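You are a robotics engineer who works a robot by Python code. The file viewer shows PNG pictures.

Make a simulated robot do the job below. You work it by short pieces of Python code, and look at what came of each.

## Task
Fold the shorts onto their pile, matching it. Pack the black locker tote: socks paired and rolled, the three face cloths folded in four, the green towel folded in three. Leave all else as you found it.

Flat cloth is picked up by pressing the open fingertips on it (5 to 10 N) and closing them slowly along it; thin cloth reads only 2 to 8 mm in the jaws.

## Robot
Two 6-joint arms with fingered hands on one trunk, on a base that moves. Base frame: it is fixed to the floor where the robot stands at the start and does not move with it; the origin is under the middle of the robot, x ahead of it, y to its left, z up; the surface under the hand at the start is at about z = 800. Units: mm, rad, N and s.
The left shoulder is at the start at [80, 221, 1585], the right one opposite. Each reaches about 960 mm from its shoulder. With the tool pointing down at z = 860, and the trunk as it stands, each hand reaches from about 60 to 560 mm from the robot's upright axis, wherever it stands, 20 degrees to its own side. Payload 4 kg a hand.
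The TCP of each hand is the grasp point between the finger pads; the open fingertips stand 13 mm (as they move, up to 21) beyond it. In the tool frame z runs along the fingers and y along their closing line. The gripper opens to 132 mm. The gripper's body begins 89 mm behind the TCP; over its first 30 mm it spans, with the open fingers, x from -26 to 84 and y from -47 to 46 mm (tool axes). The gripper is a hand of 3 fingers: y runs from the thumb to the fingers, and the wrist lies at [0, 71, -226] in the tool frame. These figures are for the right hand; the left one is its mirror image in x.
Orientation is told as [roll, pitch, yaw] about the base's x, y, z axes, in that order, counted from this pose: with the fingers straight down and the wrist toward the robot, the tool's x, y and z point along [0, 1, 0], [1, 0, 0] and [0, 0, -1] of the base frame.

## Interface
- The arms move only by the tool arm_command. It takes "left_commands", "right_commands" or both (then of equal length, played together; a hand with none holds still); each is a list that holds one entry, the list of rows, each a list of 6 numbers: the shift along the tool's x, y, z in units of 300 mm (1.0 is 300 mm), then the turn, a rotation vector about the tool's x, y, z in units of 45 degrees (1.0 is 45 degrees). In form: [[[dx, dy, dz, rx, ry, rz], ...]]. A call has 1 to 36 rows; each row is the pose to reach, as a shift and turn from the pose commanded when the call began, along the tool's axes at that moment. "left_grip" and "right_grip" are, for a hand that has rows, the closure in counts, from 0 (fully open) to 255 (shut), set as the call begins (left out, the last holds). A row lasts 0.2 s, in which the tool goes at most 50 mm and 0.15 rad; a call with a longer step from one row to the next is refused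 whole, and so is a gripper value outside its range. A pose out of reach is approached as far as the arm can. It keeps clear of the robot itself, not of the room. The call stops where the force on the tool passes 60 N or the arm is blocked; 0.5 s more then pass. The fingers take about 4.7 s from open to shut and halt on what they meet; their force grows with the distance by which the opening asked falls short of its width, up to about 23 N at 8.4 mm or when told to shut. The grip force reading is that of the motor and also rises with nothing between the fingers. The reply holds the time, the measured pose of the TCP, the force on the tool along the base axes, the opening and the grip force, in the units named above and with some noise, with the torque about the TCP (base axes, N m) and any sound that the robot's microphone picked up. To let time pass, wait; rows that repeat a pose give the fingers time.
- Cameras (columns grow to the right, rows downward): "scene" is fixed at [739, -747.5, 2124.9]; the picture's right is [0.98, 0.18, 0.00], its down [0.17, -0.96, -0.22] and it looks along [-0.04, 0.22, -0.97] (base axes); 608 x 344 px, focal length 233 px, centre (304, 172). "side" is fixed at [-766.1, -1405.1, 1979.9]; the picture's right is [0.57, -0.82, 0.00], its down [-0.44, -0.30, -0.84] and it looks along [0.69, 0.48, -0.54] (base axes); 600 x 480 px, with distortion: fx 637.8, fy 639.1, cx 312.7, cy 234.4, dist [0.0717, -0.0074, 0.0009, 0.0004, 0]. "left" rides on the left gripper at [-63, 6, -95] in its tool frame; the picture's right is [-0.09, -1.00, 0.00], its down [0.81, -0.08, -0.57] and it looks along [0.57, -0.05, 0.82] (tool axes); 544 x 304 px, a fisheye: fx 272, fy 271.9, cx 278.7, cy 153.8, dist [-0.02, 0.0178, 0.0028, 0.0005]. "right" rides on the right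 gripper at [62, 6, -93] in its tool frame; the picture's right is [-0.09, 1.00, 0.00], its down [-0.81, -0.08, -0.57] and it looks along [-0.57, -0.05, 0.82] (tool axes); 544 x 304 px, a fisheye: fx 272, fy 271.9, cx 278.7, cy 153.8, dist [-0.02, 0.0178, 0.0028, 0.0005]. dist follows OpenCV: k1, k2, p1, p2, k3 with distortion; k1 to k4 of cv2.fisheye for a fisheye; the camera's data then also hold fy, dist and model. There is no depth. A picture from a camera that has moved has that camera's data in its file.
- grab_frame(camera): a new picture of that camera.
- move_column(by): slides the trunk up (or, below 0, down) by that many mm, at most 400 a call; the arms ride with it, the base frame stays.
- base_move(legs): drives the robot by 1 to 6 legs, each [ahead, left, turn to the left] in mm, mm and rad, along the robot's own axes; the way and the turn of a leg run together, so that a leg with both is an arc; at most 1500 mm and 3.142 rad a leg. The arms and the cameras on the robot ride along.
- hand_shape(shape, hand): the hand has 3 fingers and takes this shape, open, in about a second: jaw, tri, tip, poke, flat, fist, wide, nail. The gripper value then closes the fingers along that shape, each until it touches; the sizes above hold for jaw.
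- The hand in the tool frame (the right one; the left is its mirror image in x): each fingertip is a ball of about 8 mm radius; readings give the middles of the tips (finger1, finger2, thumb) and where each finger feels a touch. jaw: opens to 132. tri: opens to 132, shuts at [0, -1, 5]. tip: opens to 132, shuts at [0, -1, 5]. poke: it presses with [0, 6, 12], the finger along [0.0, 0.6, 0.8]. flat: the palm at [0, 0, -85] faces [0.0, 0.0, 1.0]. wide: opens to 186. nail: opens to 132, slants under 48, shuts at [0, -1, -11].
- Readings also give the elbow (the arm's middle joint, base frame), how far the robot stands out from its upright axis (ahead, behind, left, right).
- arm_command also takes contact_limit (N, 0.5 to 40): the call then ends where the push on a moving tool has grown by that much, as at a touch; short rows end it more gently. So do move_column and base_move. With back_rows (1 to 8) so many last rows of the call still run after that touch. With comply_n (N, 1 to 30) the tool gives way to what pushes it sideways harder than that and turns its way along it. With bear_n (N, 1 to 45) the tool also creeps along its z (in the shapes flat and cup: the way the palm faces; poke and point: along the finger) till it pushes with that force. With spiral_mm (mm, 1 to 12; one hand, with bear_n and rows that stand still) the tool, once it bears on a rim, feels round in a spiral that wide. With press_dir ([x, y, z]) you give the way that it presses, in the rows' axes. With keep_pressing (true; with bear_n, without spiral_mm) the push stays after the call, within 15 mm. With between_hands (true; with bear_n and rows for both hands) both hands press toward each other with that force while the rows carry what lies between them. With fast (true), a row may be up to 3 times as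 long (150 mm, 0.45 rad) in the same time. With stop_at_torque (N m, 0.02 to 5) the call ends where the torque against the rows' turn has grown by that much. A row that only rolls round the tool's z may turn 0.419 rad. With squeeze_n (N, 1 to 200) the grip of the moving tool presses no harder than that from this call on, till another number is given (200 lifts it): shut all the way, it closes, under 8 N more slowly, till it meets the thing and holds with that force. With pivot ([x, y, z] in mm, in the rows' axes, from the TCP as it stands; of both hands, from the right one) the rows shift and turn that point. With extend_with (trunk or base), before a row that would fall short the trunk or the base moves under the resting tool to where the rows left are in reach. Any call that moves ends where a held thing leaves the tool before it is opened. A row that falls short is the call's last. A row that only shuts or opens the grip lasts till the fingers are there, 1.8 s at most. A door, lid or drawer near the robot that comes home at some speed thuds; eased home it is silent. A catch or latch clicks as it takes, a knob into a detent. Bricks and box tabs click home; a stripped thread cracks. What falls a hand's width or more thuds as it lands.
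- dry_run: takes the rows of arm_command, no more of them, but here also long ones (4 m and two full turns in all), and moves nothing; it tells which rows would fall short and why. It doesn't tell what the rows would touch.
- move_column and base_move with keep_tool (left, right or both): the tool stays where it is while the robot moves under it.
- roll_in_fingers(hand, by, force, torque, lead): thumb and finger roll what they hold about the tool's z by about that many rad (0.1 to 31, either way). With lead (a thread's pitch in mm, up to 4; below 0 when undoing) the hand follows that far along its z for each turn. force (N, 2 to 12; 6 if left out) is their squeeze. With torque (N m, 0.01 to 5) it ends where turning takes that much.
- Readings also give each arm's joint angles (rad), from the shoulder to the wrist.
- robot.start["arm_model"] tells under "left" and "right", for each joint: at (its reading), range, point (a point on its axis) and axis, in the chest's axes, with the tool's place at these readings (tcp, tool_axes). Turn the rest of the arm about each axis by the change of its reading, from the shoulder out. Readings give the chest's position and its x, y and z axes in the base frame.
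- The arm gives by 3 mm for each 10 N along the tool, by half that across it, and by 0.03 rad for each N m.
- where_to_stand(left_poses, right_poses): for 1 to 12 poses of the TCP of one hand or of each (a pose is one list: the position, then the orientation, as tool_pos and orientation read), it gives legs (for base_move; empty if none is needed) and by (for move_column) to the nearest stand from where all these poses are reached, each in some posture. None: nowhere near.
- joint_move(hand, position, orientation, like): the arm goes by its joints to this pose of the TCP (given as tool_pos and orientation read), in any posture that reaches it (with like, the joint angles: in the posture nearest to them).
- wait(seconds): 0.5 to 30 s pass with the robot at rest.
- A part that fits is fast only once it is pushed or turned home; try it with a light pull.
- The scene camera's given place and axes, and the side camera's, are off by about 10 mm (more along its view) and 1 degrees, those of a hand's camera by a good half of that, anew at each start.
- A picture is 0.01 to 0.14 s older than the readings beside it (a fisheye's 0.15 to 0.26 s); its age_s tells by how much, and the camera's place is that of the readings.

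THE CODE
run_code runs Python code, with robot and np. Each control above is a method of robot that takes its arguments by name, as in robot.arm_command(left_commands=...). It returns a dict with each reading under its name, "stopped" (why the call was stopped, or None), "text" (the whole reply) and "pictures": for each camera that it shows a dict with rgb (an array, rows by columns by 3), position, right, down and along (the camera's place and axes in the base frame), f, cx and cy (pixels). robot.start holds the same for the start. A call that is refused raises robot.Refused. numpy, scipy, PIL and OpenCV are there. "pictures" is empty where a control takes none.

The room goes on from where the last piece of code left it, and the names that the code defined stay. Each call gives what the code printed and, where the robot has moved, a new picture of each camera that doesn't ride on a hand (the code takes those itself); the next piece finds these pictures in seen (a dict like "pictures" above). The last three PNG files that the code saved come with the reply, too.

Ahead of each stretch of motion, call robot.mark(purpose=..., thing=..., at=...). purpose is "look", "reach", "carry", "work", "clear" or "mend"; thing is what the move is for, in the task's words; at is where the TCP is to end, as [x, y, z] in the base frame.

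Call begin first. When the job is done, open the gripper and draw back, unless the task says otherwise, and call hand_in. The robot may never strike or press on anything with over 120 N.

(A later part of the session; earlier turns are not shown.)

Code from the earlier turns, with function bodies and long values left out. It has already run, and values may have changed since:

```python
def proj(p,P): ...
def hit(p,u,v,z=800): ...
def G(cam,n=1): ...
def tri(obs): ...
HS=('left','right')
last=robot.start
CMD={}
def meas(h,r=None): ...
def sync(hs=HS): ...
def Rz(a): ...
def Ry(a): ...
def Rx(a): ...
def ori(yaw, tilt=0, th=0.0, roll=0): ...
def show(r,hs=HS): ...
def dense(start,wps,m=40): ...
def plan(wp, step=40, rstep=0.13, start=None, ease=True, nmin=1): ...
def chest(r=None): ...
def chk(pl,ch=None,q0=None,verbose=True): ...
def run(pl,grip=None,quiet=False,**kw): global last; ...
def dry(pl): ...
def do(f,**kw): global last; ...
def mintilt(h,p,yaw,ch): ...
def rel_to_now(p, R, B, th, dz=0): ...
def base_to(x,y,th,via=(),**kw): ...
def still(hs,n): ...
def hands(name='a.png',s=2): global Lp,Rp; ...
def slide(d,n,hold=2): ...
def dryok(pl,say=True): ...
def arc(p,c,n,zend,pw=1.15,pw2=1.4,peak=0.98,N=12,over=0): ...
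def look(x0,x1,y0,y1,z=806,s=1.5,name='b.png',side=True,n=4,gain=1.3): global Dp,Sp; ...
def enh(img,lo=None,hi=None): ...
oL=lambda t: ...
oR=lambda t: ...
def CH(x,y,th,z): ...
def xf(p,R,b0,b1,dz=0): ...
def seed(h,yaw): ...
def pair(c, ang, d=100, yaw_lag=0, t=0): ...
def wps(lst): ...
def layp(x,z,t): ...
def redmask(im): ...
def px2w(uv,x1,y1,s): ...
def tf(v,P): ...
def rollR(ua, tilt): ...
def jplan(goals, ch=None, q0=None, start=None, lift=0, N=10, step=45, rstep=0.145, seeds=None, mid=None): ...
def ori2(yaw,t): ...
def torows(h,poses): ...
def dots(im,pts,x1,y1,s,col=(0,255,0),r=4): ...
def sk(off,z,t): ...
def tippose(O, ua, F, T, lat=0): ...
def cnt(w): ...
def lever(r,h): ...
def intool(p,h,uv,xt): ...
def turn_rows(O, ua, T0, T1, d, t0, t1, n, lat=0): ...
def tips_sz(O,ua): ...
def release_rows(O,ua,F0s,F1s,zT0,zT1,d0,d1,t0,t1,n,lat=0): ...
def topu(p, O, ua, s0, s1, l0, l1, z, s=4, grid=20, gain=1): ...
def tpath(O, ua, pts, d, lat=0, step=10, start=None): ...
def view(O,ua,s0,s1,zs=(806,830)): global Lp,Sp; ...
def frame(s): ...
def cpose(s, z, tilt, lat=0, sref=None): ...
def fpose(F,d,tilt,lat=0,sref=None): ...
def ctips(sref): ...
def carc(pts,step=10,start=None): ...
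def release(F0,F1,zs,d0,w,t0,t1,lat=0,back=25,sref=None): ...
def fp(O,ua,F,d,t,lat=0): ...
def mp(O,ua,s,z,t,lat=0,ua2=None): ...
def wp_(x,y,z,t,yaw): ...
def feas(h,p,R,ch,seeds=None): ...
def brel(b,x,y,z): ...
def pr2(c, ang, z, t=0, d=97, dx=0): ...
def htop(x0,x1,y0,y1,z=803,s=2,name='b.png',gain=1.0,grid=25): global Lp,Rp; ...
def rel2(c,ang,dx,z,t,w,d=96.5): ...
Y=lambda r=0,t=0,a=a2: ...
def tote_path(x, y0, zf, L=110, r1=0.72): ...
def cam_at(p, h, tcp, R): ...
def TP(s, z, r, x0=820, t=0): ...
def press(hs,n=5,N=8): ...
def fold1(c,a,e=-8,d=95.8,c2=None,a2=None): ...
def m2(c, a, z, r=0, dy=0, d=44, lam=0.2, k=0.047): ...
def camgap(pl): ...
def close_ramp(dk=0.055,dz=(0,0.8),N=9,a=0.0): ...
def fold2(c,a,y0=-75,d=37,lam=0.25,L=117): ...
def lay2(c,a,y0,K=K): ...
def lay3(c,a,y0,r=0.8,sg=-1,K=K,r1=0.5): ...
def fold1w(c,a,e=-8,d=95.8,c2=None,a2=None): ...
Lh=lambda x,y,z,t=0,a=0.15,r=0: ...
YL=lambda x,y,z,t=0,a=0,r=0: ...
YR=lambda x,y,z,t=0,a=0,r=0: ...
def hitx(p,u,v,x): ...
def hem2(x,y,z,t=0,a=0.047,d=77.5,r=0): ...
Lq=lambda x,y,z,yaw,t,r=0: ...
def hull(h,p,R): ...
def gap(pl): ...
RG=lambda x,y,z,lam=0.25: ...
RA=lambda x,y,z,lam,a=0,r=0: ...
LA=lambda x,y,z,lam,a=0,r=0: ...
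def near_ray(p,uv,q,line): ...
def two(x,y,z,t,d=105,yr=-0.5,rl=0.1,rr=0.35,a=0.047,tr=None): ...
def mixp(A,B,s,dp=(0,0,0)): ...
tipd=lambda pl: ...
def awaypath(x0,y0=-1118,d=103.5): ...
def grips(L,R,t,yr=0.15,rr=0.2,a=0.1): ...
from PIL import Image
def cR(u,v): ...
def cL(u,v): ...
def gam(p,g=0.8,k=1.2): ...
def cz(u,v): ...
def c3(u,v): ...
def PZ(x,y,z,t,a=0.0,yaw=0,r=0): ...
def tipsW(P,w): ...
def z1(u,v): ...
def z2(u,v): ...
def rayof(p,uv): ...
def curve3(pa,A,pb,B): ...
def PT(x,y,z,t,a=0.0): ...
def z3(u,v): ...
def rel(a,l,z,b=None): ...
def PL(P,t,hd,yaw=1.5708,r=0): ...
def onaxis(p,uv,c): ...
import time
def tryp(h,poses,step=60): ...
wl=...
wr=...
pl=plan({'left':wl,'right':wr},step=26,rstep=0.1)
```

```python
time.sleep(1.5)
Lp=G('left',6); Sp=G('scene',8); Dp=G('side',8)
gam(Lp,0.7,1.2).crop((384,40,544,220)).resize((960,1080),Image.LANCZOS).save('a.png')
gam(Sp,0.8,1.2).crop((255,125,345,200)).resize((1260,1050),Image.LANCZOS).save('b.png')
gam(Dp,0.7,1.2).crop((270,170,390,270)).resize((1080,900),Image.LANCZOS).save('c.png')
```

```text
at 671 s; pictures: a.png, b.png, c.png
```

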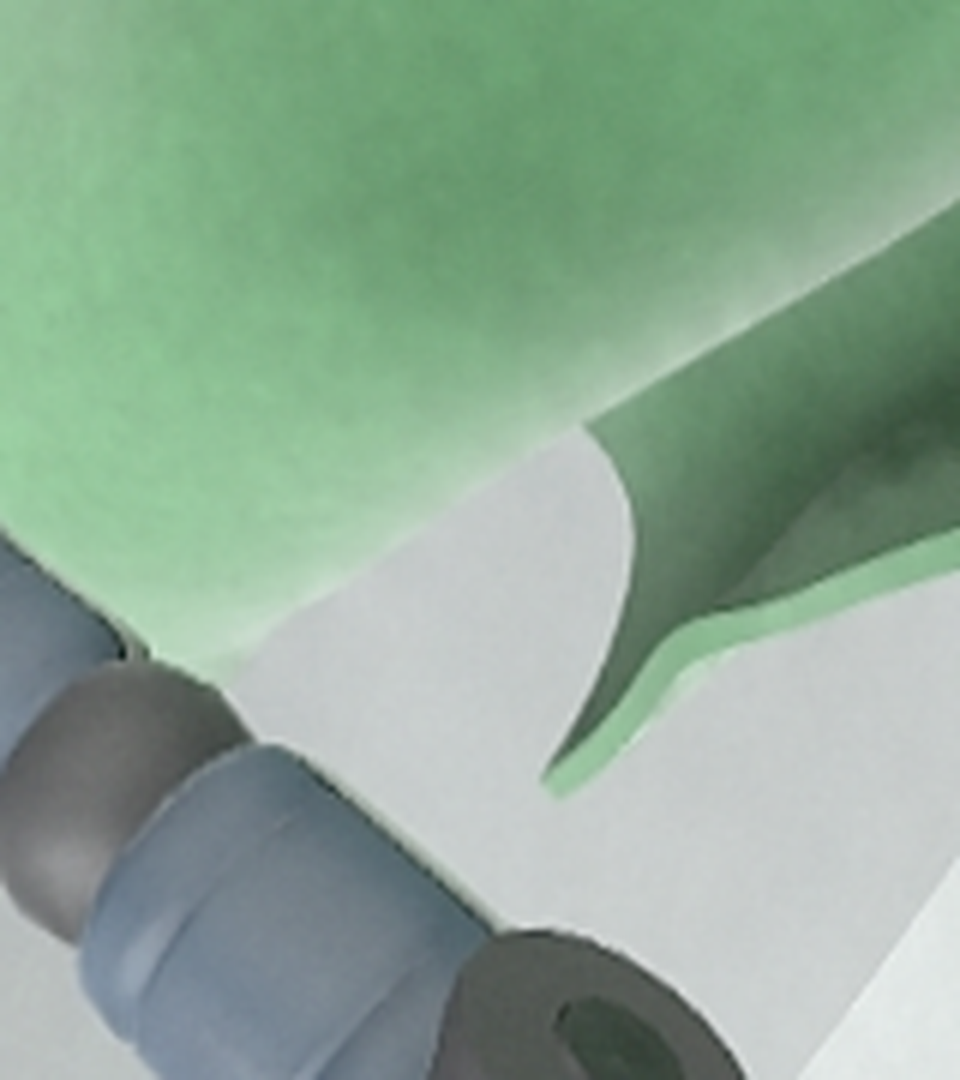

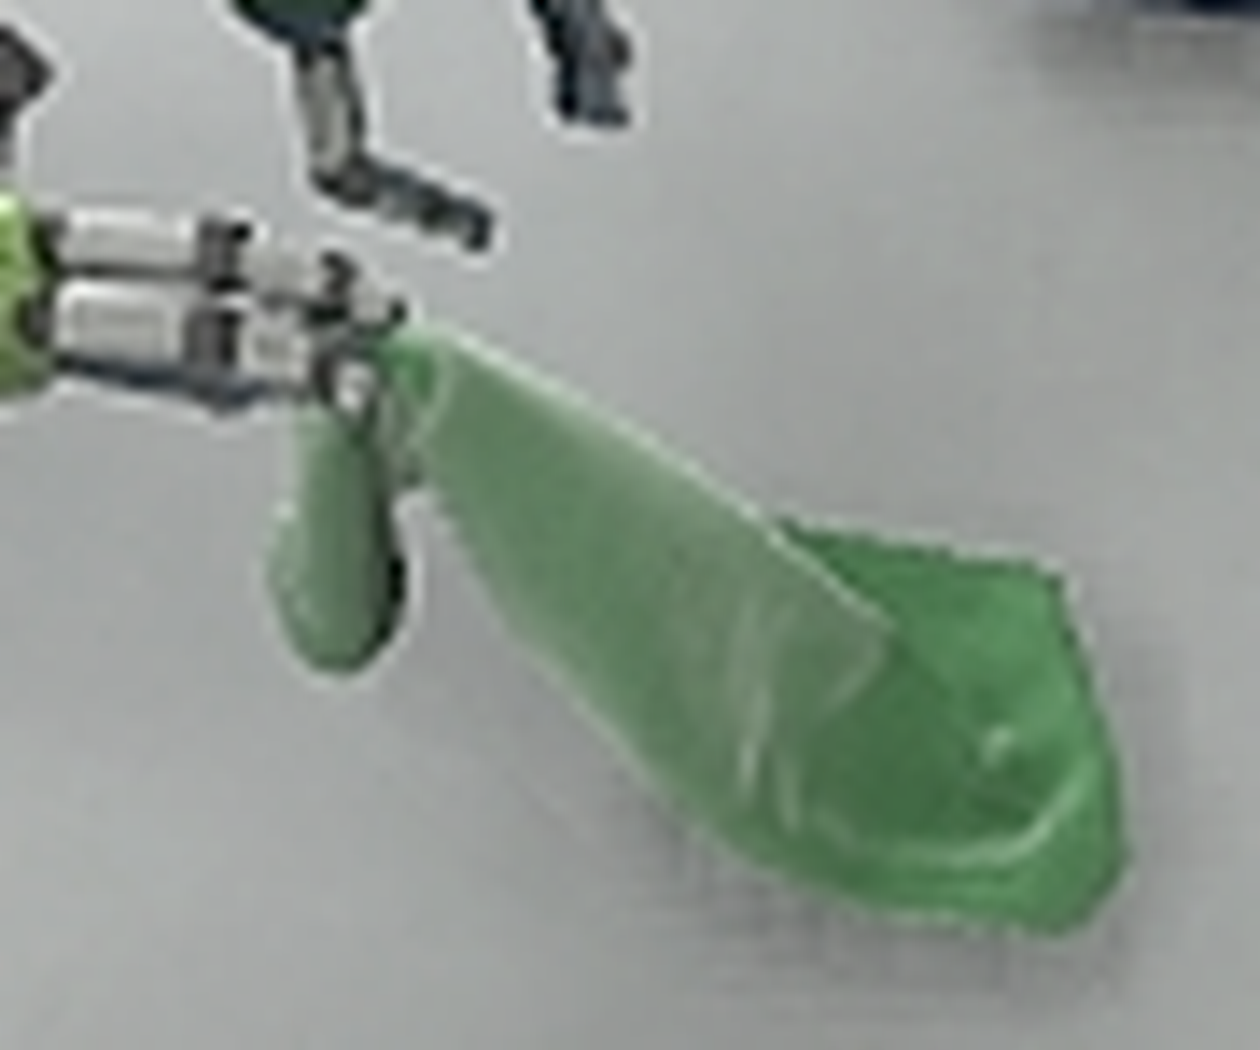

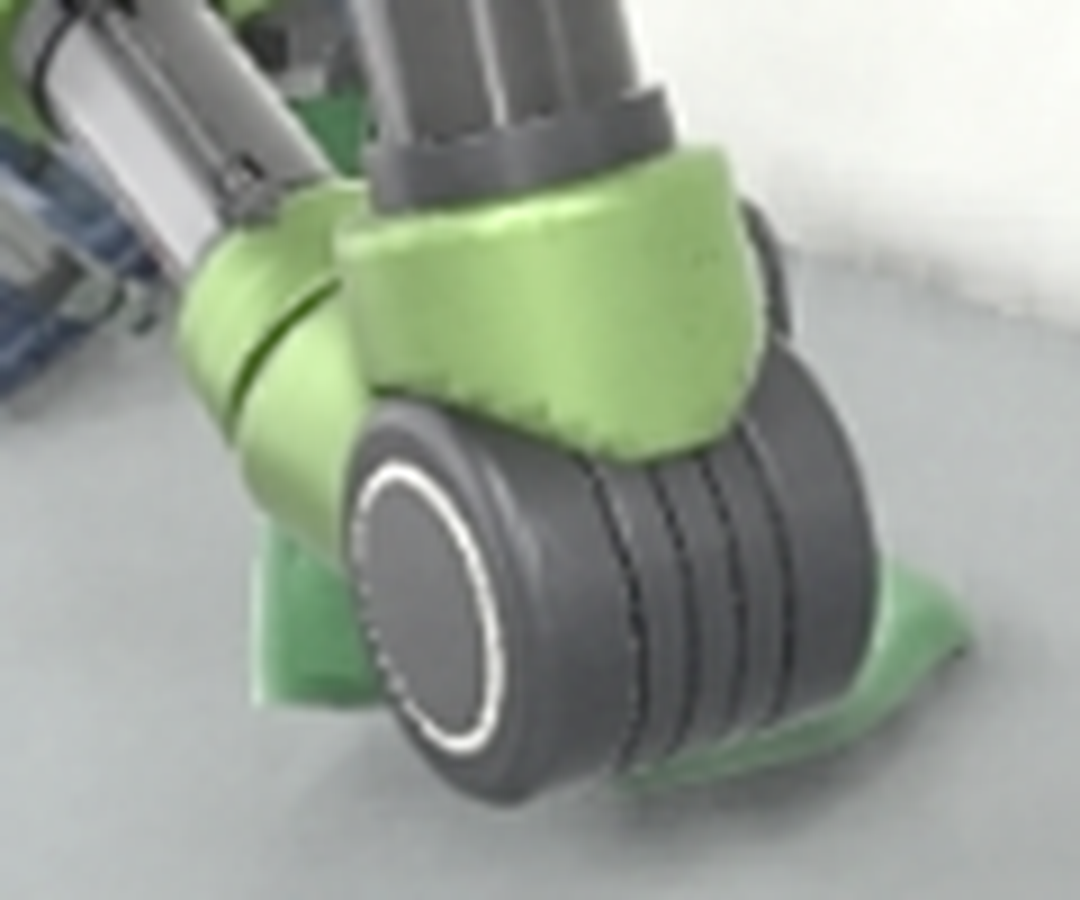

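```python
def la(u,v): return (384+u/6,40+v/6)
def sd(u,v): return (270+u/9,170+v/9)
A2=tri([(Lp,la(550,788)),(Dp,sd(258,705))]); print(A2.round(1))
print('reproj L',np.array(proj(Lp,A2)).ravel(),la(550,788),'side',np.array(proj(Dp,A2)).ravel(),sd(258,705),'scene',((np.array(proj(Sp,A2)).ravel()[:2]-[255,125])*14).round())
print('short hem')
for e,P in curve3(Lp,[la(*q) for q in [(620,715),(690,640),(790,605),(950,548)]],Dp,[sd(*q) for q in [(258,705),(258,600),(258,510),(262,400),(275,250)]]): print(round(e,1),P.round())
print('long hem')
for e,P in curve3(Lp,[la(*q) for q in [(590,700),(625,610),(635,520),(590,430)]],Dp,[sd(*q) for q in [(258,705),(320,707),(385,705),(460,690)]]): print(round(e,1),P.round())
for z in (900,930,960): print(z,[hit(Sp,255+u/14,125+v/14,z=z).round() for u,v in ((272,560),(340,672),(403,570),(300,415))])
print(Lp['position'])
```

```text
[ 502.  -482.   931.7]
reproj L [473.52119612 178.81003757] (475.6666666666667, 171.33333333333334) side [300.746809   247.43932194] (298.6666666666667, 248.33333333333331) scene [237. 542.]
short hem
0.1 [ 524. -459.  979.]
0.1 [ 532. -454.  997.]
0.1 [ 532. -455. 1011.]
0.1 [ 533. -456. 1030.]
long hem
0.1 [ 512. -504.  931.]
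0.1 [ 520. -518.  934.]
0.0 [ 531. -528.  935.]
6.1 [ 546. -531.  933.]
900 [array([ 511., -480.,  900.]), array([ 545., -518.,  900.]), array([ 561., -475.,  900.]), array([ 510., -421.,  900.])]
930 [array([ 516., -486.,  930.]), array([ 550., -524.,  930.]), array([ 566., -481.,  930.]), array([ 515., -429.,  930.])]
960 [array([ 522., -493.,  960.]), array([ 554., -530.,  960.]), array([ 570., -488.,  960.]), array([ 521., -437.,  960.])]
[ 572.71174982 -318.93331993 1110.3932747 ]
at 671 s; pictures: none, as the robot has not moved
```

```python
ch=chest()
for hd in (-1.5,-1.25,-1.0,-0.75):
    print(hd,[feas('left',*PL((514,-498,948),t,hd),ch)[0] for t in (0.8,1.1,1.35,1.57)],[feas('left',*PL((514-55*np.cos(hd),-498-55*np.sin(hd),960),t,hd),ch)[0] for t in (1.1,1.35)])
for hd,t in ((-1.4,1.2),(-1.2,1.3),(-1.0,1.35)):
    ps=[PL((560,-390,985),0.5*(0.8+t),0.5*(hd-0.55)),PL((514-55*np.cos(hd),-498-55*np.sin(hd),960),t,hd),PL((514,-498,948),t,hd)]
    print(hd,t,tryp('left',ps))
```

```text
-1.5 [(0.0, -0.24, 4), (0.0, -0.25, 4), (0.0, -0.22, 4), (0.0, -0.19, 4)] [(0.0, -0.09, 4), (0.0, -0.06, 4)]
-1.25 [(0.0, -0.47, 4), (0.0, -0.49, 4), (0.0, -0.44, 4), (0.0, -0.36, 4)] [(0.0, -0.33, 4), (0.0, -0.28, 4)]
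-1.0 [(0.0, -0.75, 4), (0.0, -0.81, 4), (0.0, -0.75, 4), (0.0, -0.63, 4)] [(0.0, -0.67, 4), (0.0, -0.6, 4)]
-0.75 [(0.0, -0.82, 1), (0.0, -0.78, 1), (0.0, -0.82, 1), (0.0, -0.71, 3)] [(0.0, -0.64, 1), (0.0, -0.68, 1)]
-1.4 1.2 every row is in reach left fingertips at the last pose, as now bent (base frame): [[544.0, -503.0, 958.0], [542.0, -495.0, 935.0], [482.0, -508.0, 947.0]]
-1.2 1.3 every row is in reach left fingertips at the last pose, as now bent (base frame): [[544.0, -495.0, 959.0], [541.0, -490.0, 935.0], [485.0, -514.0, 947.0]]
-1.0 1.35 every row is in reach left fingertips at the last pose, as now bent (base frame): [[542.0, -489.0, 959.0], [539.0, -485.0, 936.0], [488.0, -519.0, 948.0]]
at 671 s; pictures: scene, side
```

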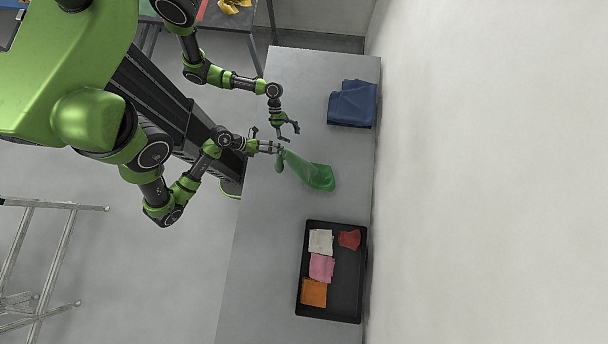

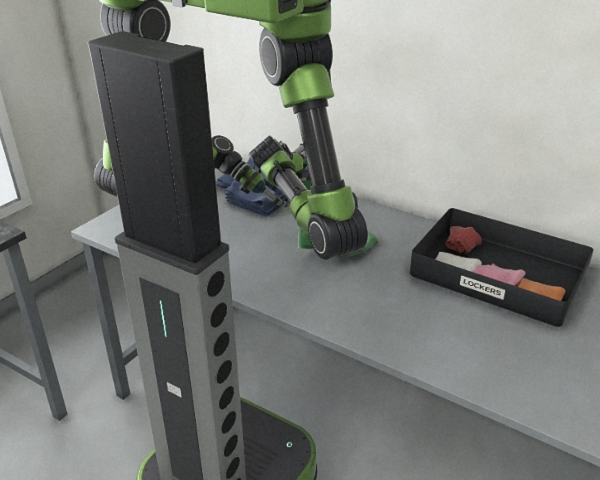

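```python
robot.mark(purpose="reach",thing="green towel",at=[514,-498,948])
ps=[PL((545,-375,985),1.08,-0.92),PL((500,-422,960),1.35,-1.3)]
pl=plan({'left':ps},step=25,rstep=0.13)
chk(pl); print(dryok(pl), gap({'left':pl['left'],'right':[CMD['right']]*len(pl['left'])}).min())
LpA=Lp
r=run(pl,grip={'left':cnt(36)})
time.sleep(0.4)
Lp=G('left',4)
im=gam(Lp,0.75,1.1).resize((1632,912),Image.LANCZOS); im.save('a.png')
```

```text
left n 9 maxerr [0.01 0.  ] bad [] margins [1.8  0.76 0.69 1.66 0.15 2.48] maxdq 0.16 wrist xmax 509.0 elbow zmin 1209.0 min|q5| 1.42
True 90.0
t 673.4 stopped None base [194.4, -415.7, 0.061] chest z 1584.8
  left [498.6, -422.7, 960.8] [-1.347, 0.0, 0.27] F [-2.5, 0.8, -0.1] w 36.4 gf 0.0 tips [[-12.0, 27.1, 4.6], [11.4, 27.2, 5.1], [-0.3, -29.0, 4.2]]
   left joints allow a turn about the tool's z of [2.443, -3.316]
at 673 s; pictures: scene, side, a.png
```

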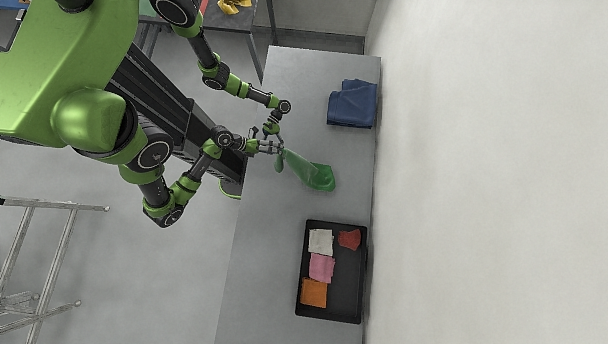

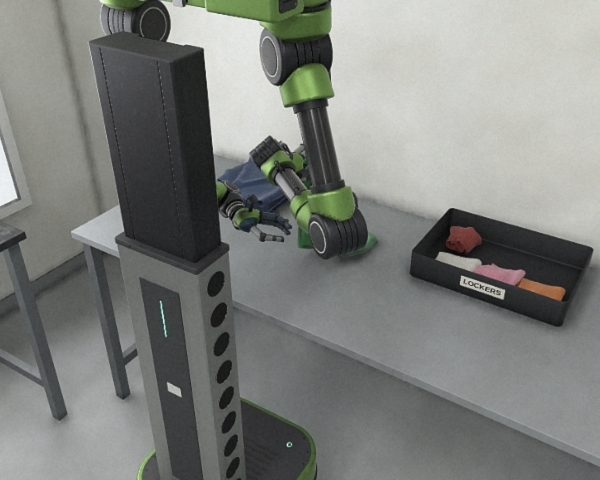

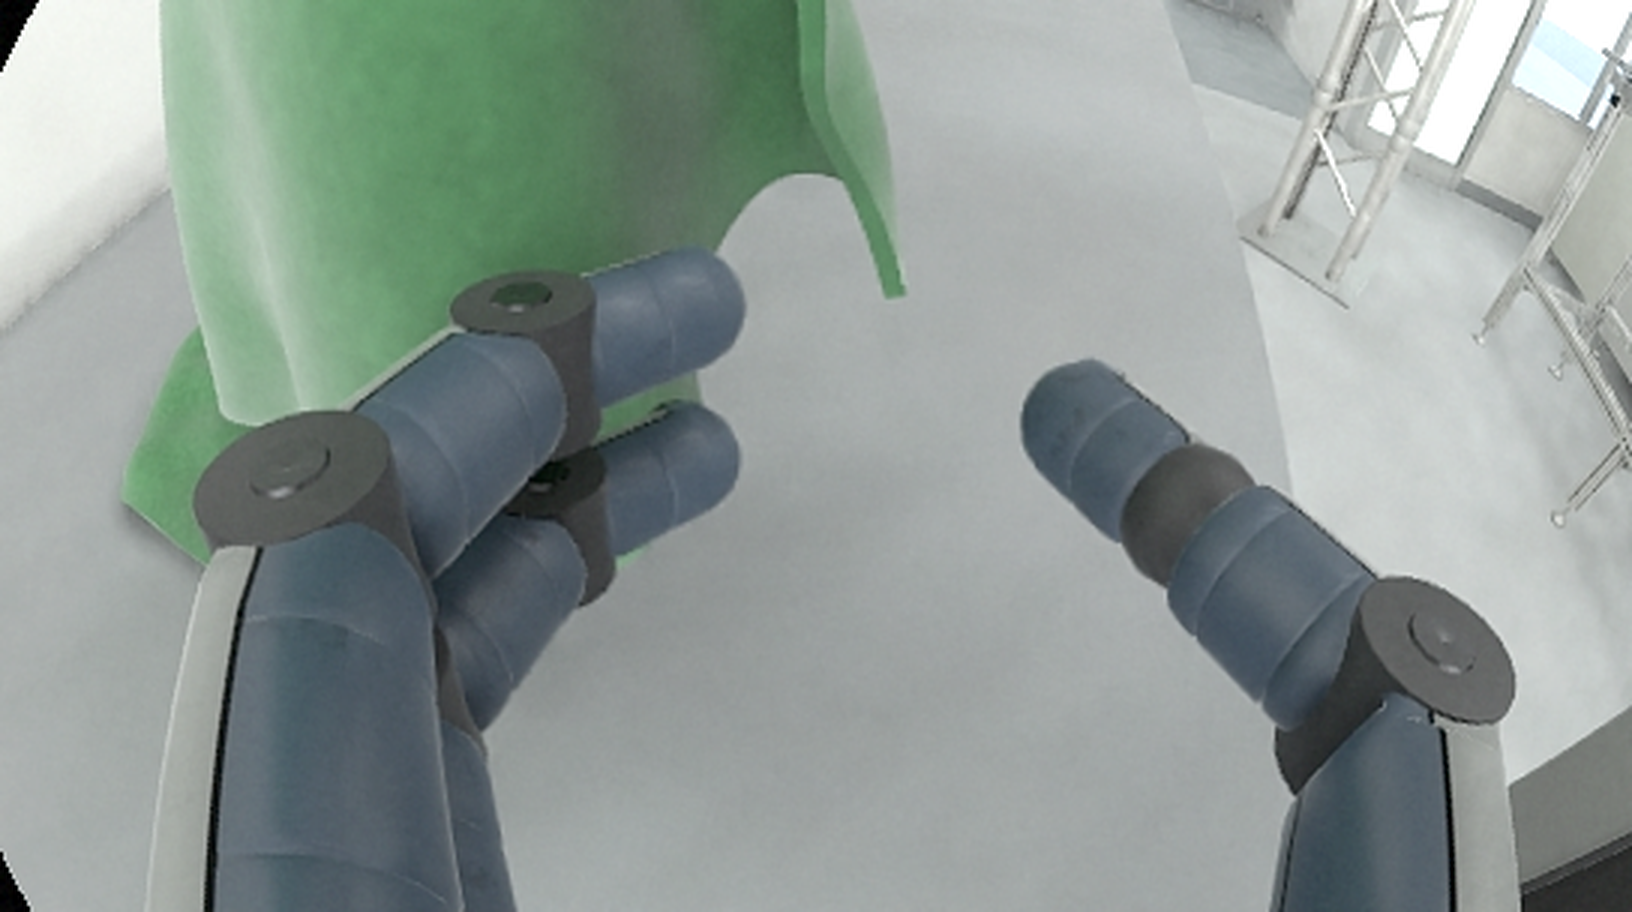

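```python
A2=tri([(LpA,la(550,788)),(Lp,c3(895,295))]); print(A2.round(1), np.array(proj(Lp,A2)).ravel()*3)
for e,P in curve3(Lp,[c3(*q) for q in [(875,240),(850,175),(822,120),(812,60),(812,5)]],LpA,[la(*q) for q in [(550,788),(620,715),(690,640),(790,605),(950,548)]]): print('short',round(e,1),P.round())
for e,P in curve3(Lp,[c3(*q) for q in [(840,178),(800,174),(755,195),(720,245)]],LpA,[la(*q) for q in [(545,780),(590,700),(625,610),(635,520),(590,430)]]): print('long',round(e,1),P.round())
p,R=meas('left'); print('in tool',(R.T@(A2-p)).round(1))
```

```text
[ 508.4 -482.4  937. ] [896.76065037 292.9135157 ]
short 0.0 [ 514. -478.  951.]
short 0.0 [ 519. -476.  964.]
short 0.1 [ 524. -472.  976.]
short 0.0 [ 527. -472.  987.]
short 0.0 [ 527. -471.  996.]
long 0.0 [ 525. -494.  953.]
long 0.0 [ 525. -464.  969.]
long 1.9 [ 525. -444.  976.]
long 10.5 [ 528. -437.  971.]
in tool [ 9.9 -6.5 63.9]
at 673 s; pictures: none, as the robot has not moved
```

```python
pl=plan({'left':[PL((509,-460,959),1.38,-1.3),PL((518,-493,958),1.4,-1.3)]},step=18)
r=run(pl)
time.sleep(0.3)
LpB=Lp; Lp=G('left',3)
gam(Lp,0.75,1.1).resize((1632,912),Image.LANCZOS).save('a.png')
```

```text
t 675.1 stopped None base [194.4, -415.7, 0.061] chest z 1584.8
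  left [516.5, -494.4, 958.7] [-1.398, -0.002, 0.271] F [-2.9, 0.9, 0.2] w 36.4 gf 0.1 tips [[-12.0, 27.1, 4.6], [11.4, 27.2, 5.1], [-0.3, -29.0, 4.2]]
   left joints allow a turn about the tool's z of [2.443, -2.269]
at 676 s; pictures: scene, side, a.png
```

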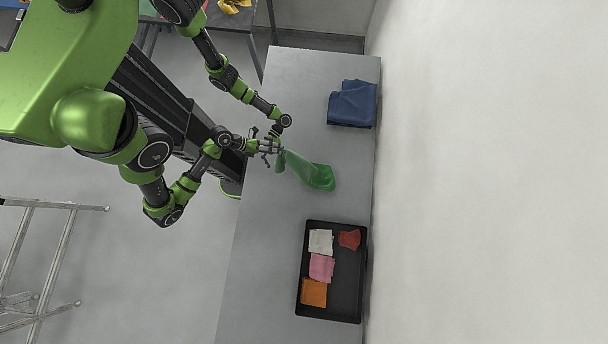

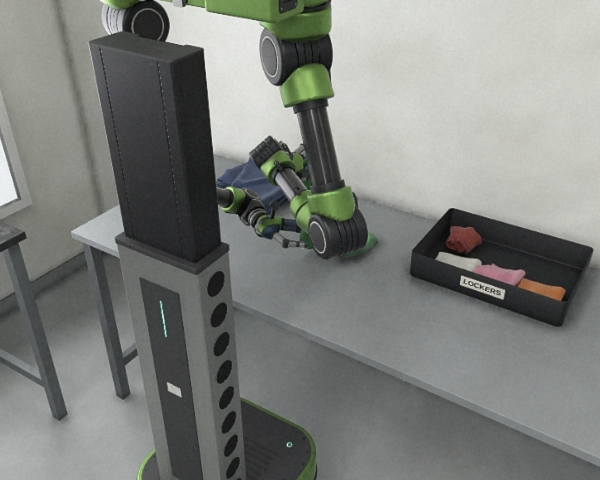

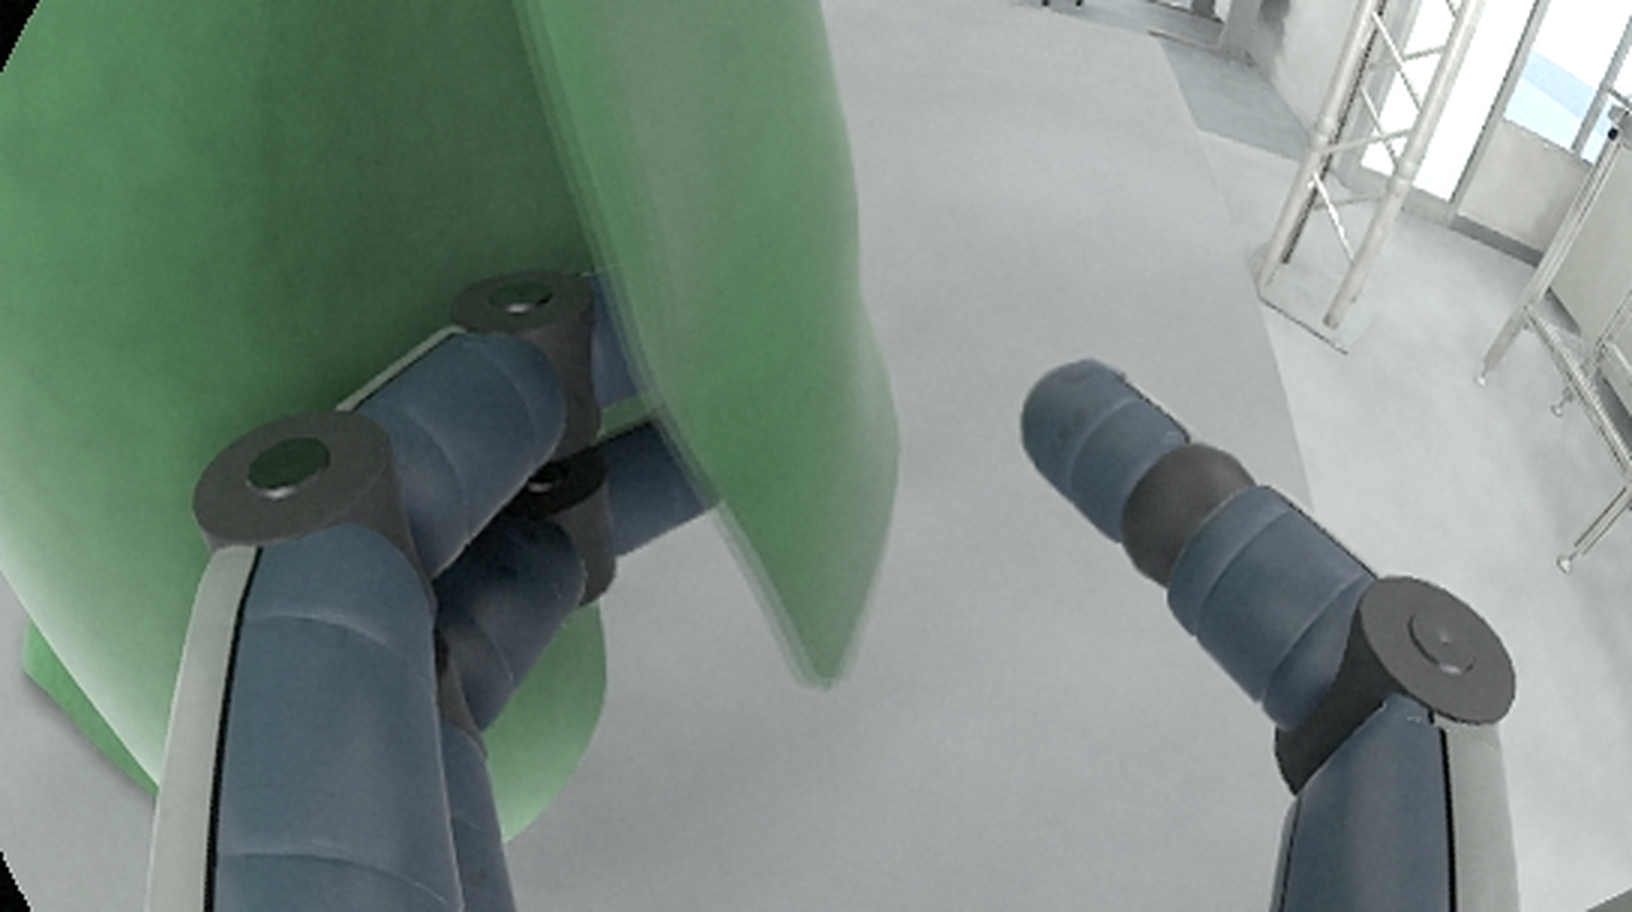

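```python
r=run(still(['left'],7),grip={'left':255})
hands('h.png',2)
```

```text
t 680.2 stopped None base [194.4, -415.7, 0.061] chest z 1584.8
  left [516.3, -494.1, 958.8] [-1.398, 0.0, 0.271] F [-2.6, 1.0, 0.6] w 0.0 gf 22.8 tips [[-12.4, 5.5, 5.8], [11.7, 5.4, 5.2], [-0.1, -6.3, 4.1]]
   left_mean force [-2.78, 1.02, 0.43]
   right_mean force [-0.77, -2.31, -3.91]
   left joints allow a turn about the tool's z of [2.443, -2.269]
at 680 s; pictures: scene, side, h.png
```

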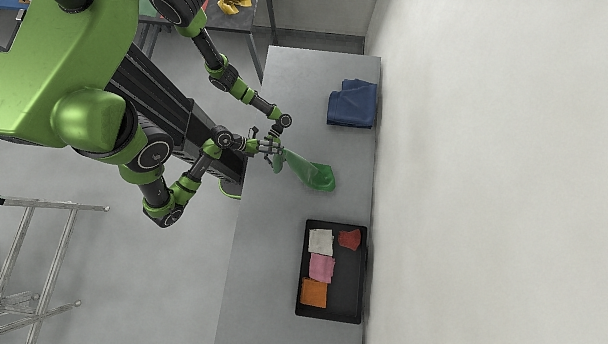

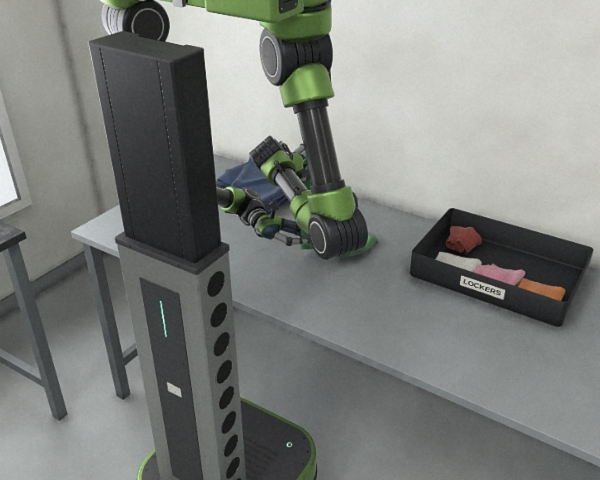

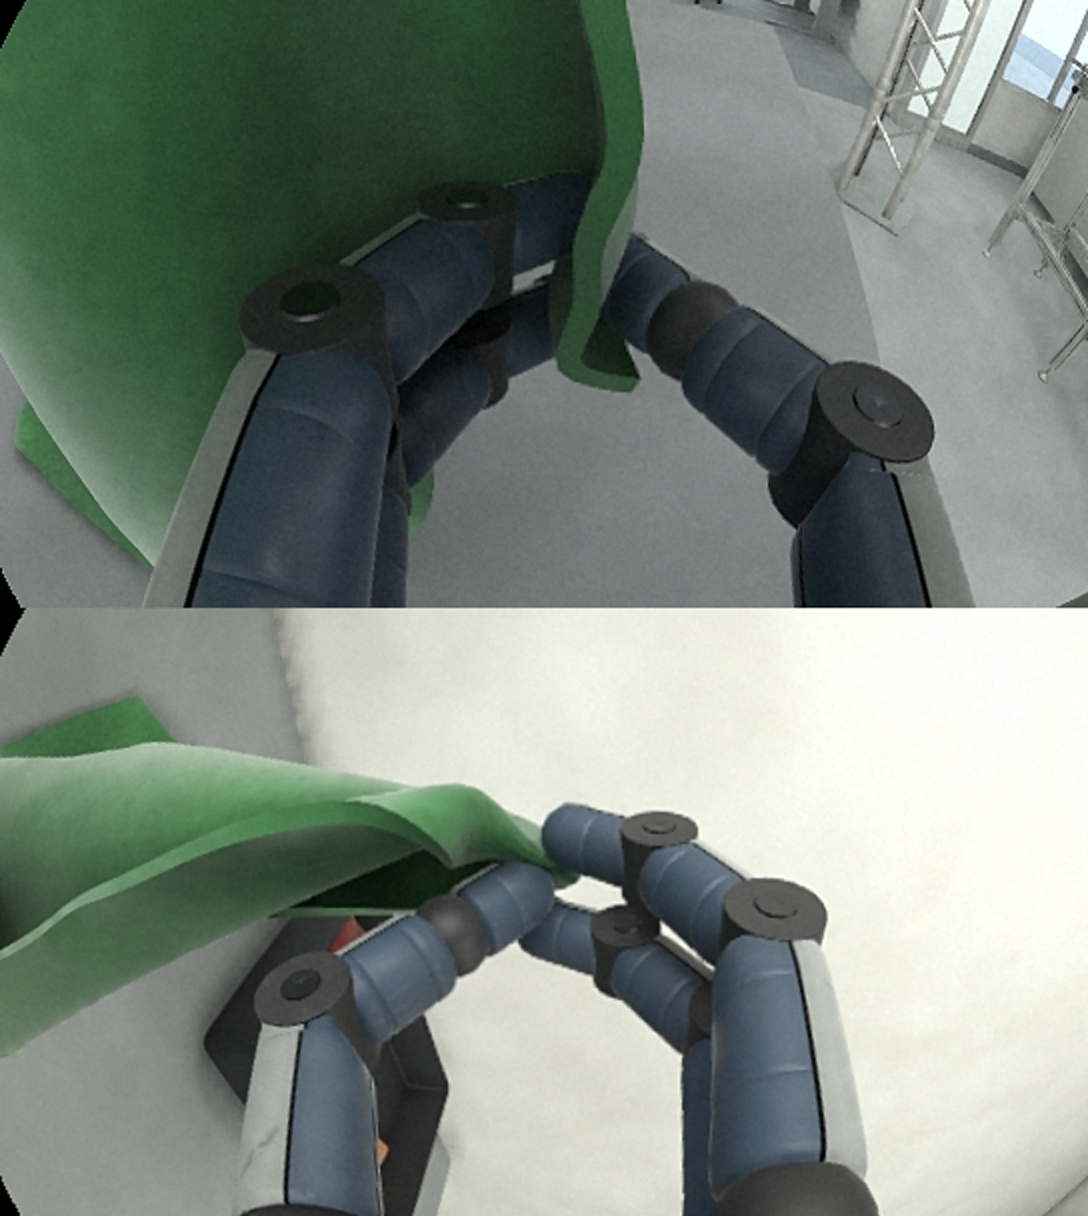

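```python
from scipy.spatial.transform import Rotation as Rot, Slerp
aT=0.047
Rs=CMD['left'][1]; Re=ori(0,1.45,aT)
S=Slerp([0,1],Rot.from_matrix([Rs,Re])); print('turn',(Rot.from_matrix(Rs).inv()*Rot.from_matrix(Re)).magnitude())
wl=[(np.array(P,float),S(f).as_matrix()) for P,f in [((540,-405,1003),0.25),((615,-338,1125),0.58),((728,-322,1258),0.87),((818,-316,1335),1)]]
wr=[PZ(602,-512,1205,1.45,aT),PZ(662,-545,1240,1.45,aT),PZ(750,-562,1295,1.45,aT),PZ(830,-558,1335,1.45,aT)]
pl=plan({'left':wl,'right':wr},step=32,rstep=0.13)
chk(pl); print(dryok(pl)); print(gap(pl))
print([round(np.linalg.norm(a[0]-b[0])) for a,b in zip(pl['left'],pl['right'])])
```

```text
turn 1.8127433409689917
left n 19 maxerr [0.02 0.  ] bad [] margins [1.43 0.69 0.22 1.54 0.37 2.57] maxdq 0.18 wrist xmax 603.0 elbow zmin 1208.0 min|q5| 1.43
right n 19 maxerr [0. 0.] bad [] margins [0.88 0.51 0.08 2.24 0.39 2.  ] maxdq 0.09 wrist xmax 615.0 elbow zmin 1208.0 min|q5| 1.22
arms apart min 242 at 18
True
[ 93. 101. 108. 108. 106. 106. 106. 105. 103.  99.  96.  94.  91.  88.  84.  83.  81.  77.  74.]
[240, 237, 236, 237, 238, 238, 239, 241, 241, 241, 241, 242, 243, 244, 244, 244, 244, 244, 242]
at 680 s; pictures: scene, side
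```

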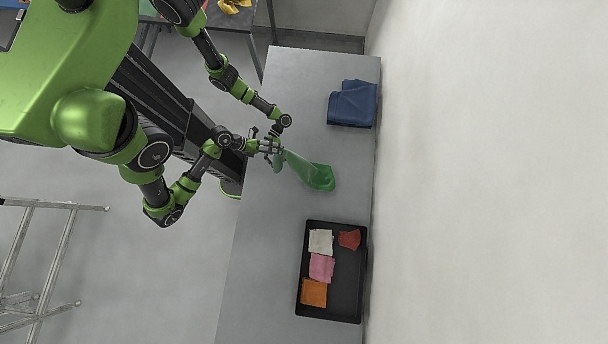

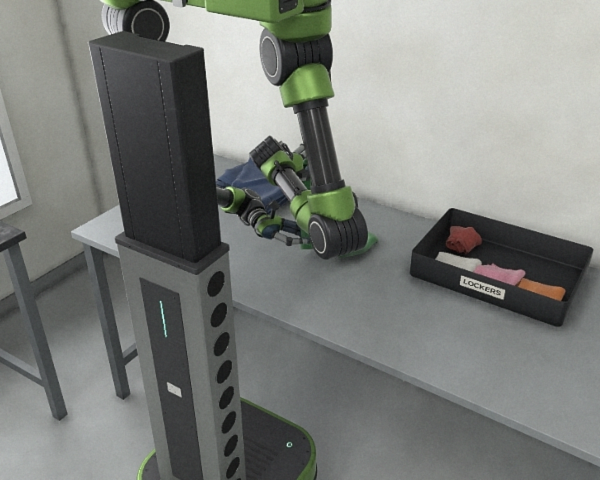

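```python
robot.mark(purpose="work",thing="green towel",at=[824,-437,1335])
r=run(pl)
hands('h.png',2)
Dp=G('side',2)
gam(Dp,0.7,1.2).crop((270,40,420,270)).resize((750,1150),Image.LANCZOS).save('a.png')
```

```text
t 685.1 stopped None base [194.4, -415.7, 0.061] chest z 1584.8
  left [816.9, -317.9, 1335.7] [0.004, -1.452, 0.044] F [-1.6, -2.5, -4.7] w 0.0 gf 22.9 tips [[-12.4, 5.5, 5.8], [11.7, 5.4, 5.2], [-0.1, -4.8, 3.9]]
  right [828.7, -559.5, 1335.4] [0.012, -1.45, 0.031] F [-1.1, -1.5, -3.7] w 7.2 gf 23.0 tips [[11.5, 10.1, 3.6], [-11.7, 1.2, 0.4], [0.4, -5.0, 0.1]]
   left joints allow a turn about the tool's z of [3.491, -2.269]
   right joints allow a turn about the tool's z of [2.618, -3.142]
at 686 s; pictures: scene, side, h.png, a.png
```

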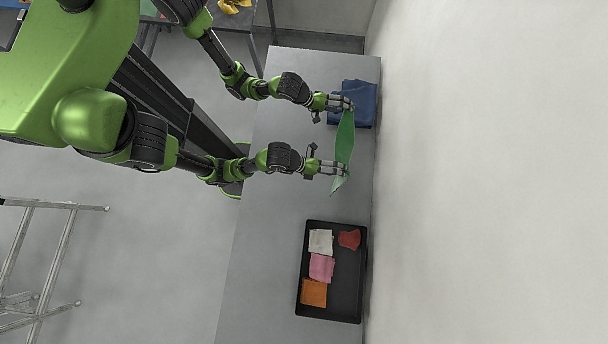

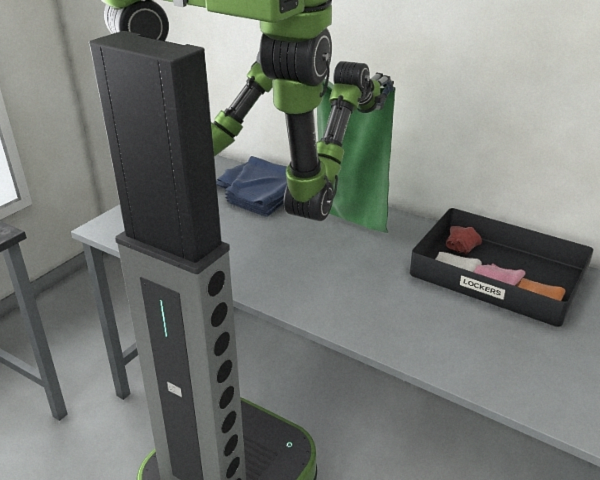

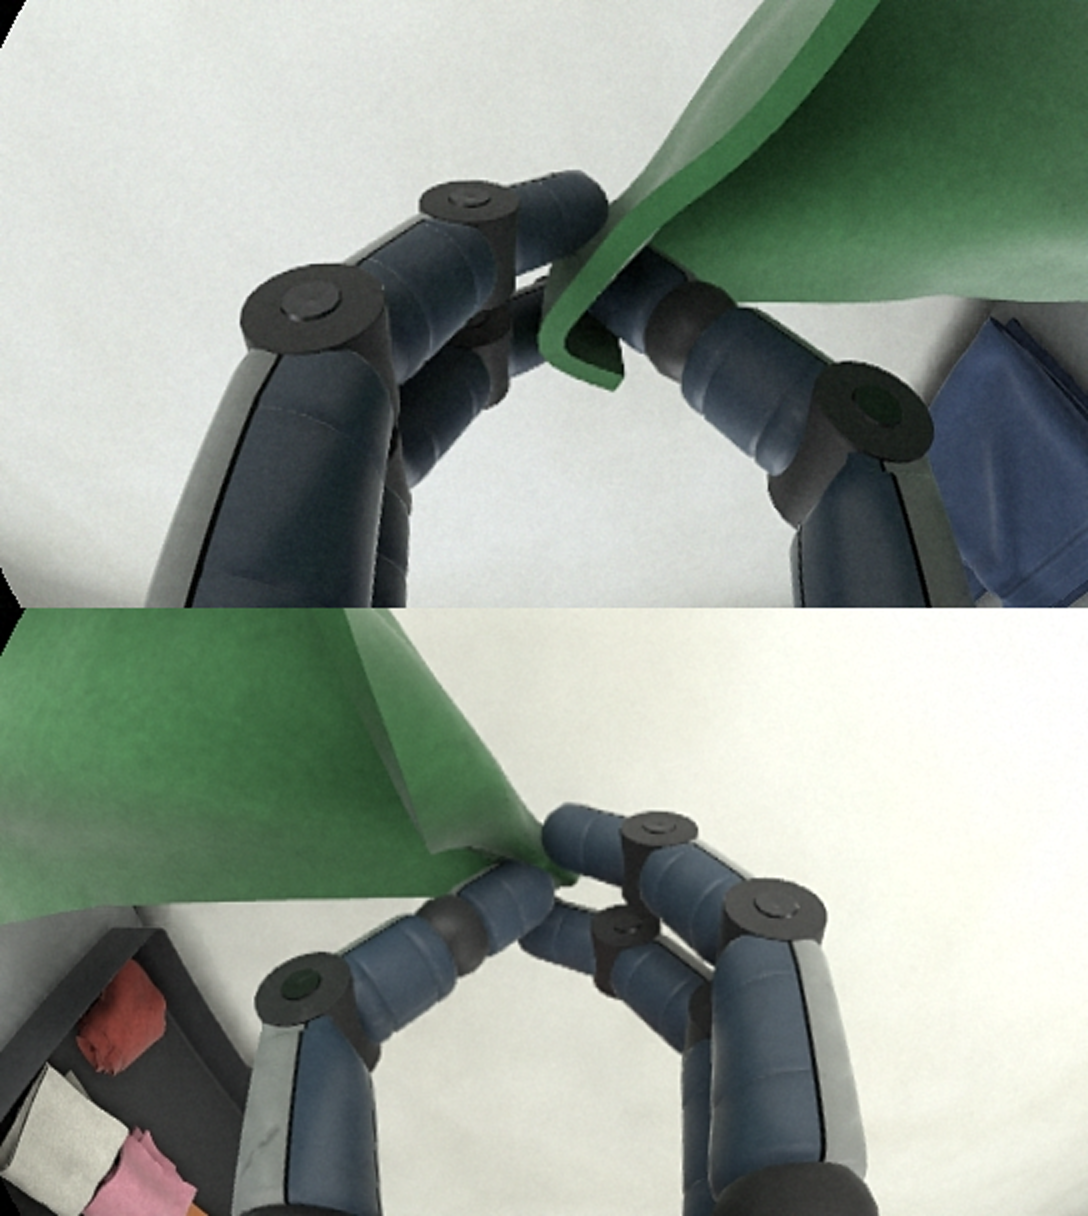

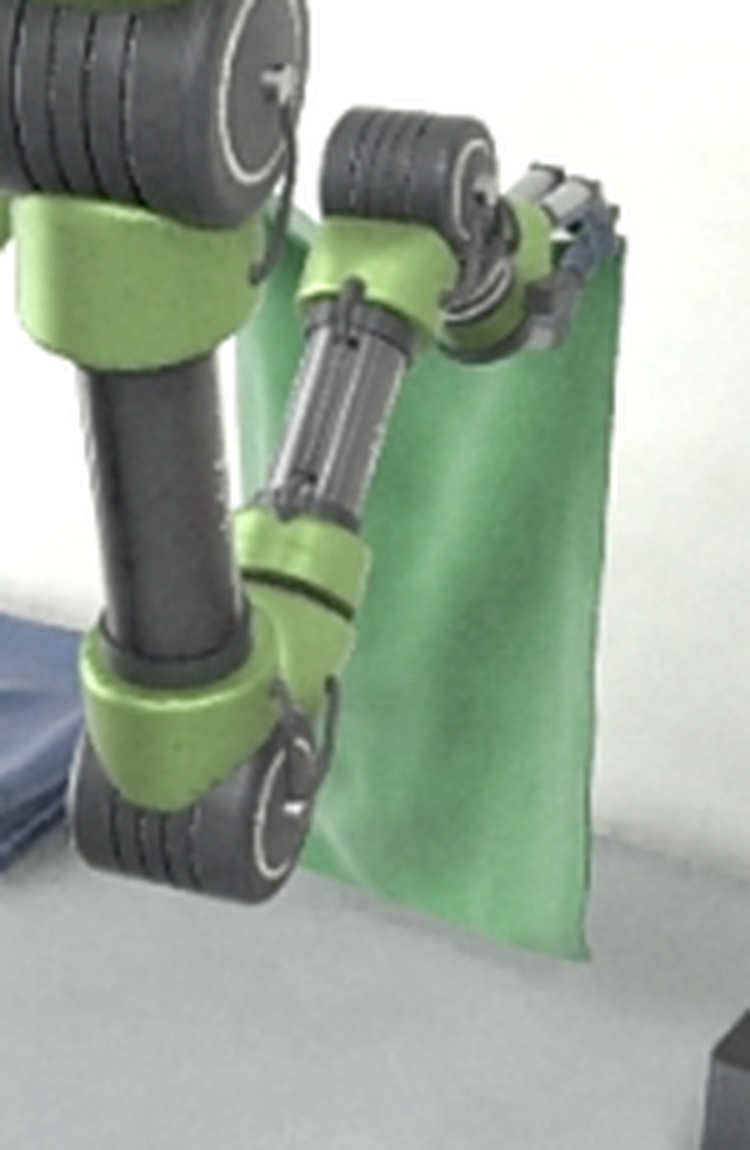

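```python
time.sleep(1.0)
Dp=G('side',4); Sp=G('scene',4); Rp=G('right',3); Lp=G('left',3)
gam(Dp,0.7,1.2).crop((320,190,400,245)).resize((960,660),Image.LANCZOS).save('a.png')
gam(Sp,0.8,1.2).crop((300,85,380,205)).resize((720,1080),Image.LANCZOS).save('b.png')
gam(Rp,0.7,1.1).crop((100,0,340,180)).resize((1200,900),Image.LANCZOS).save('c.png')
# how the side camera sees known points
for h in HS: print(h,np.array(proj(Dp,meas(h)[0])).ravel().round(1),np.array(proj(Sp,meas(h)[0])).ravel().round(1))
```

```text
left [316.2  72.6] [349.2 108. ]
right [387.7  87.4] [343.2 172.2]
at 690 s; pictures: a.png, b.png, c.png
```

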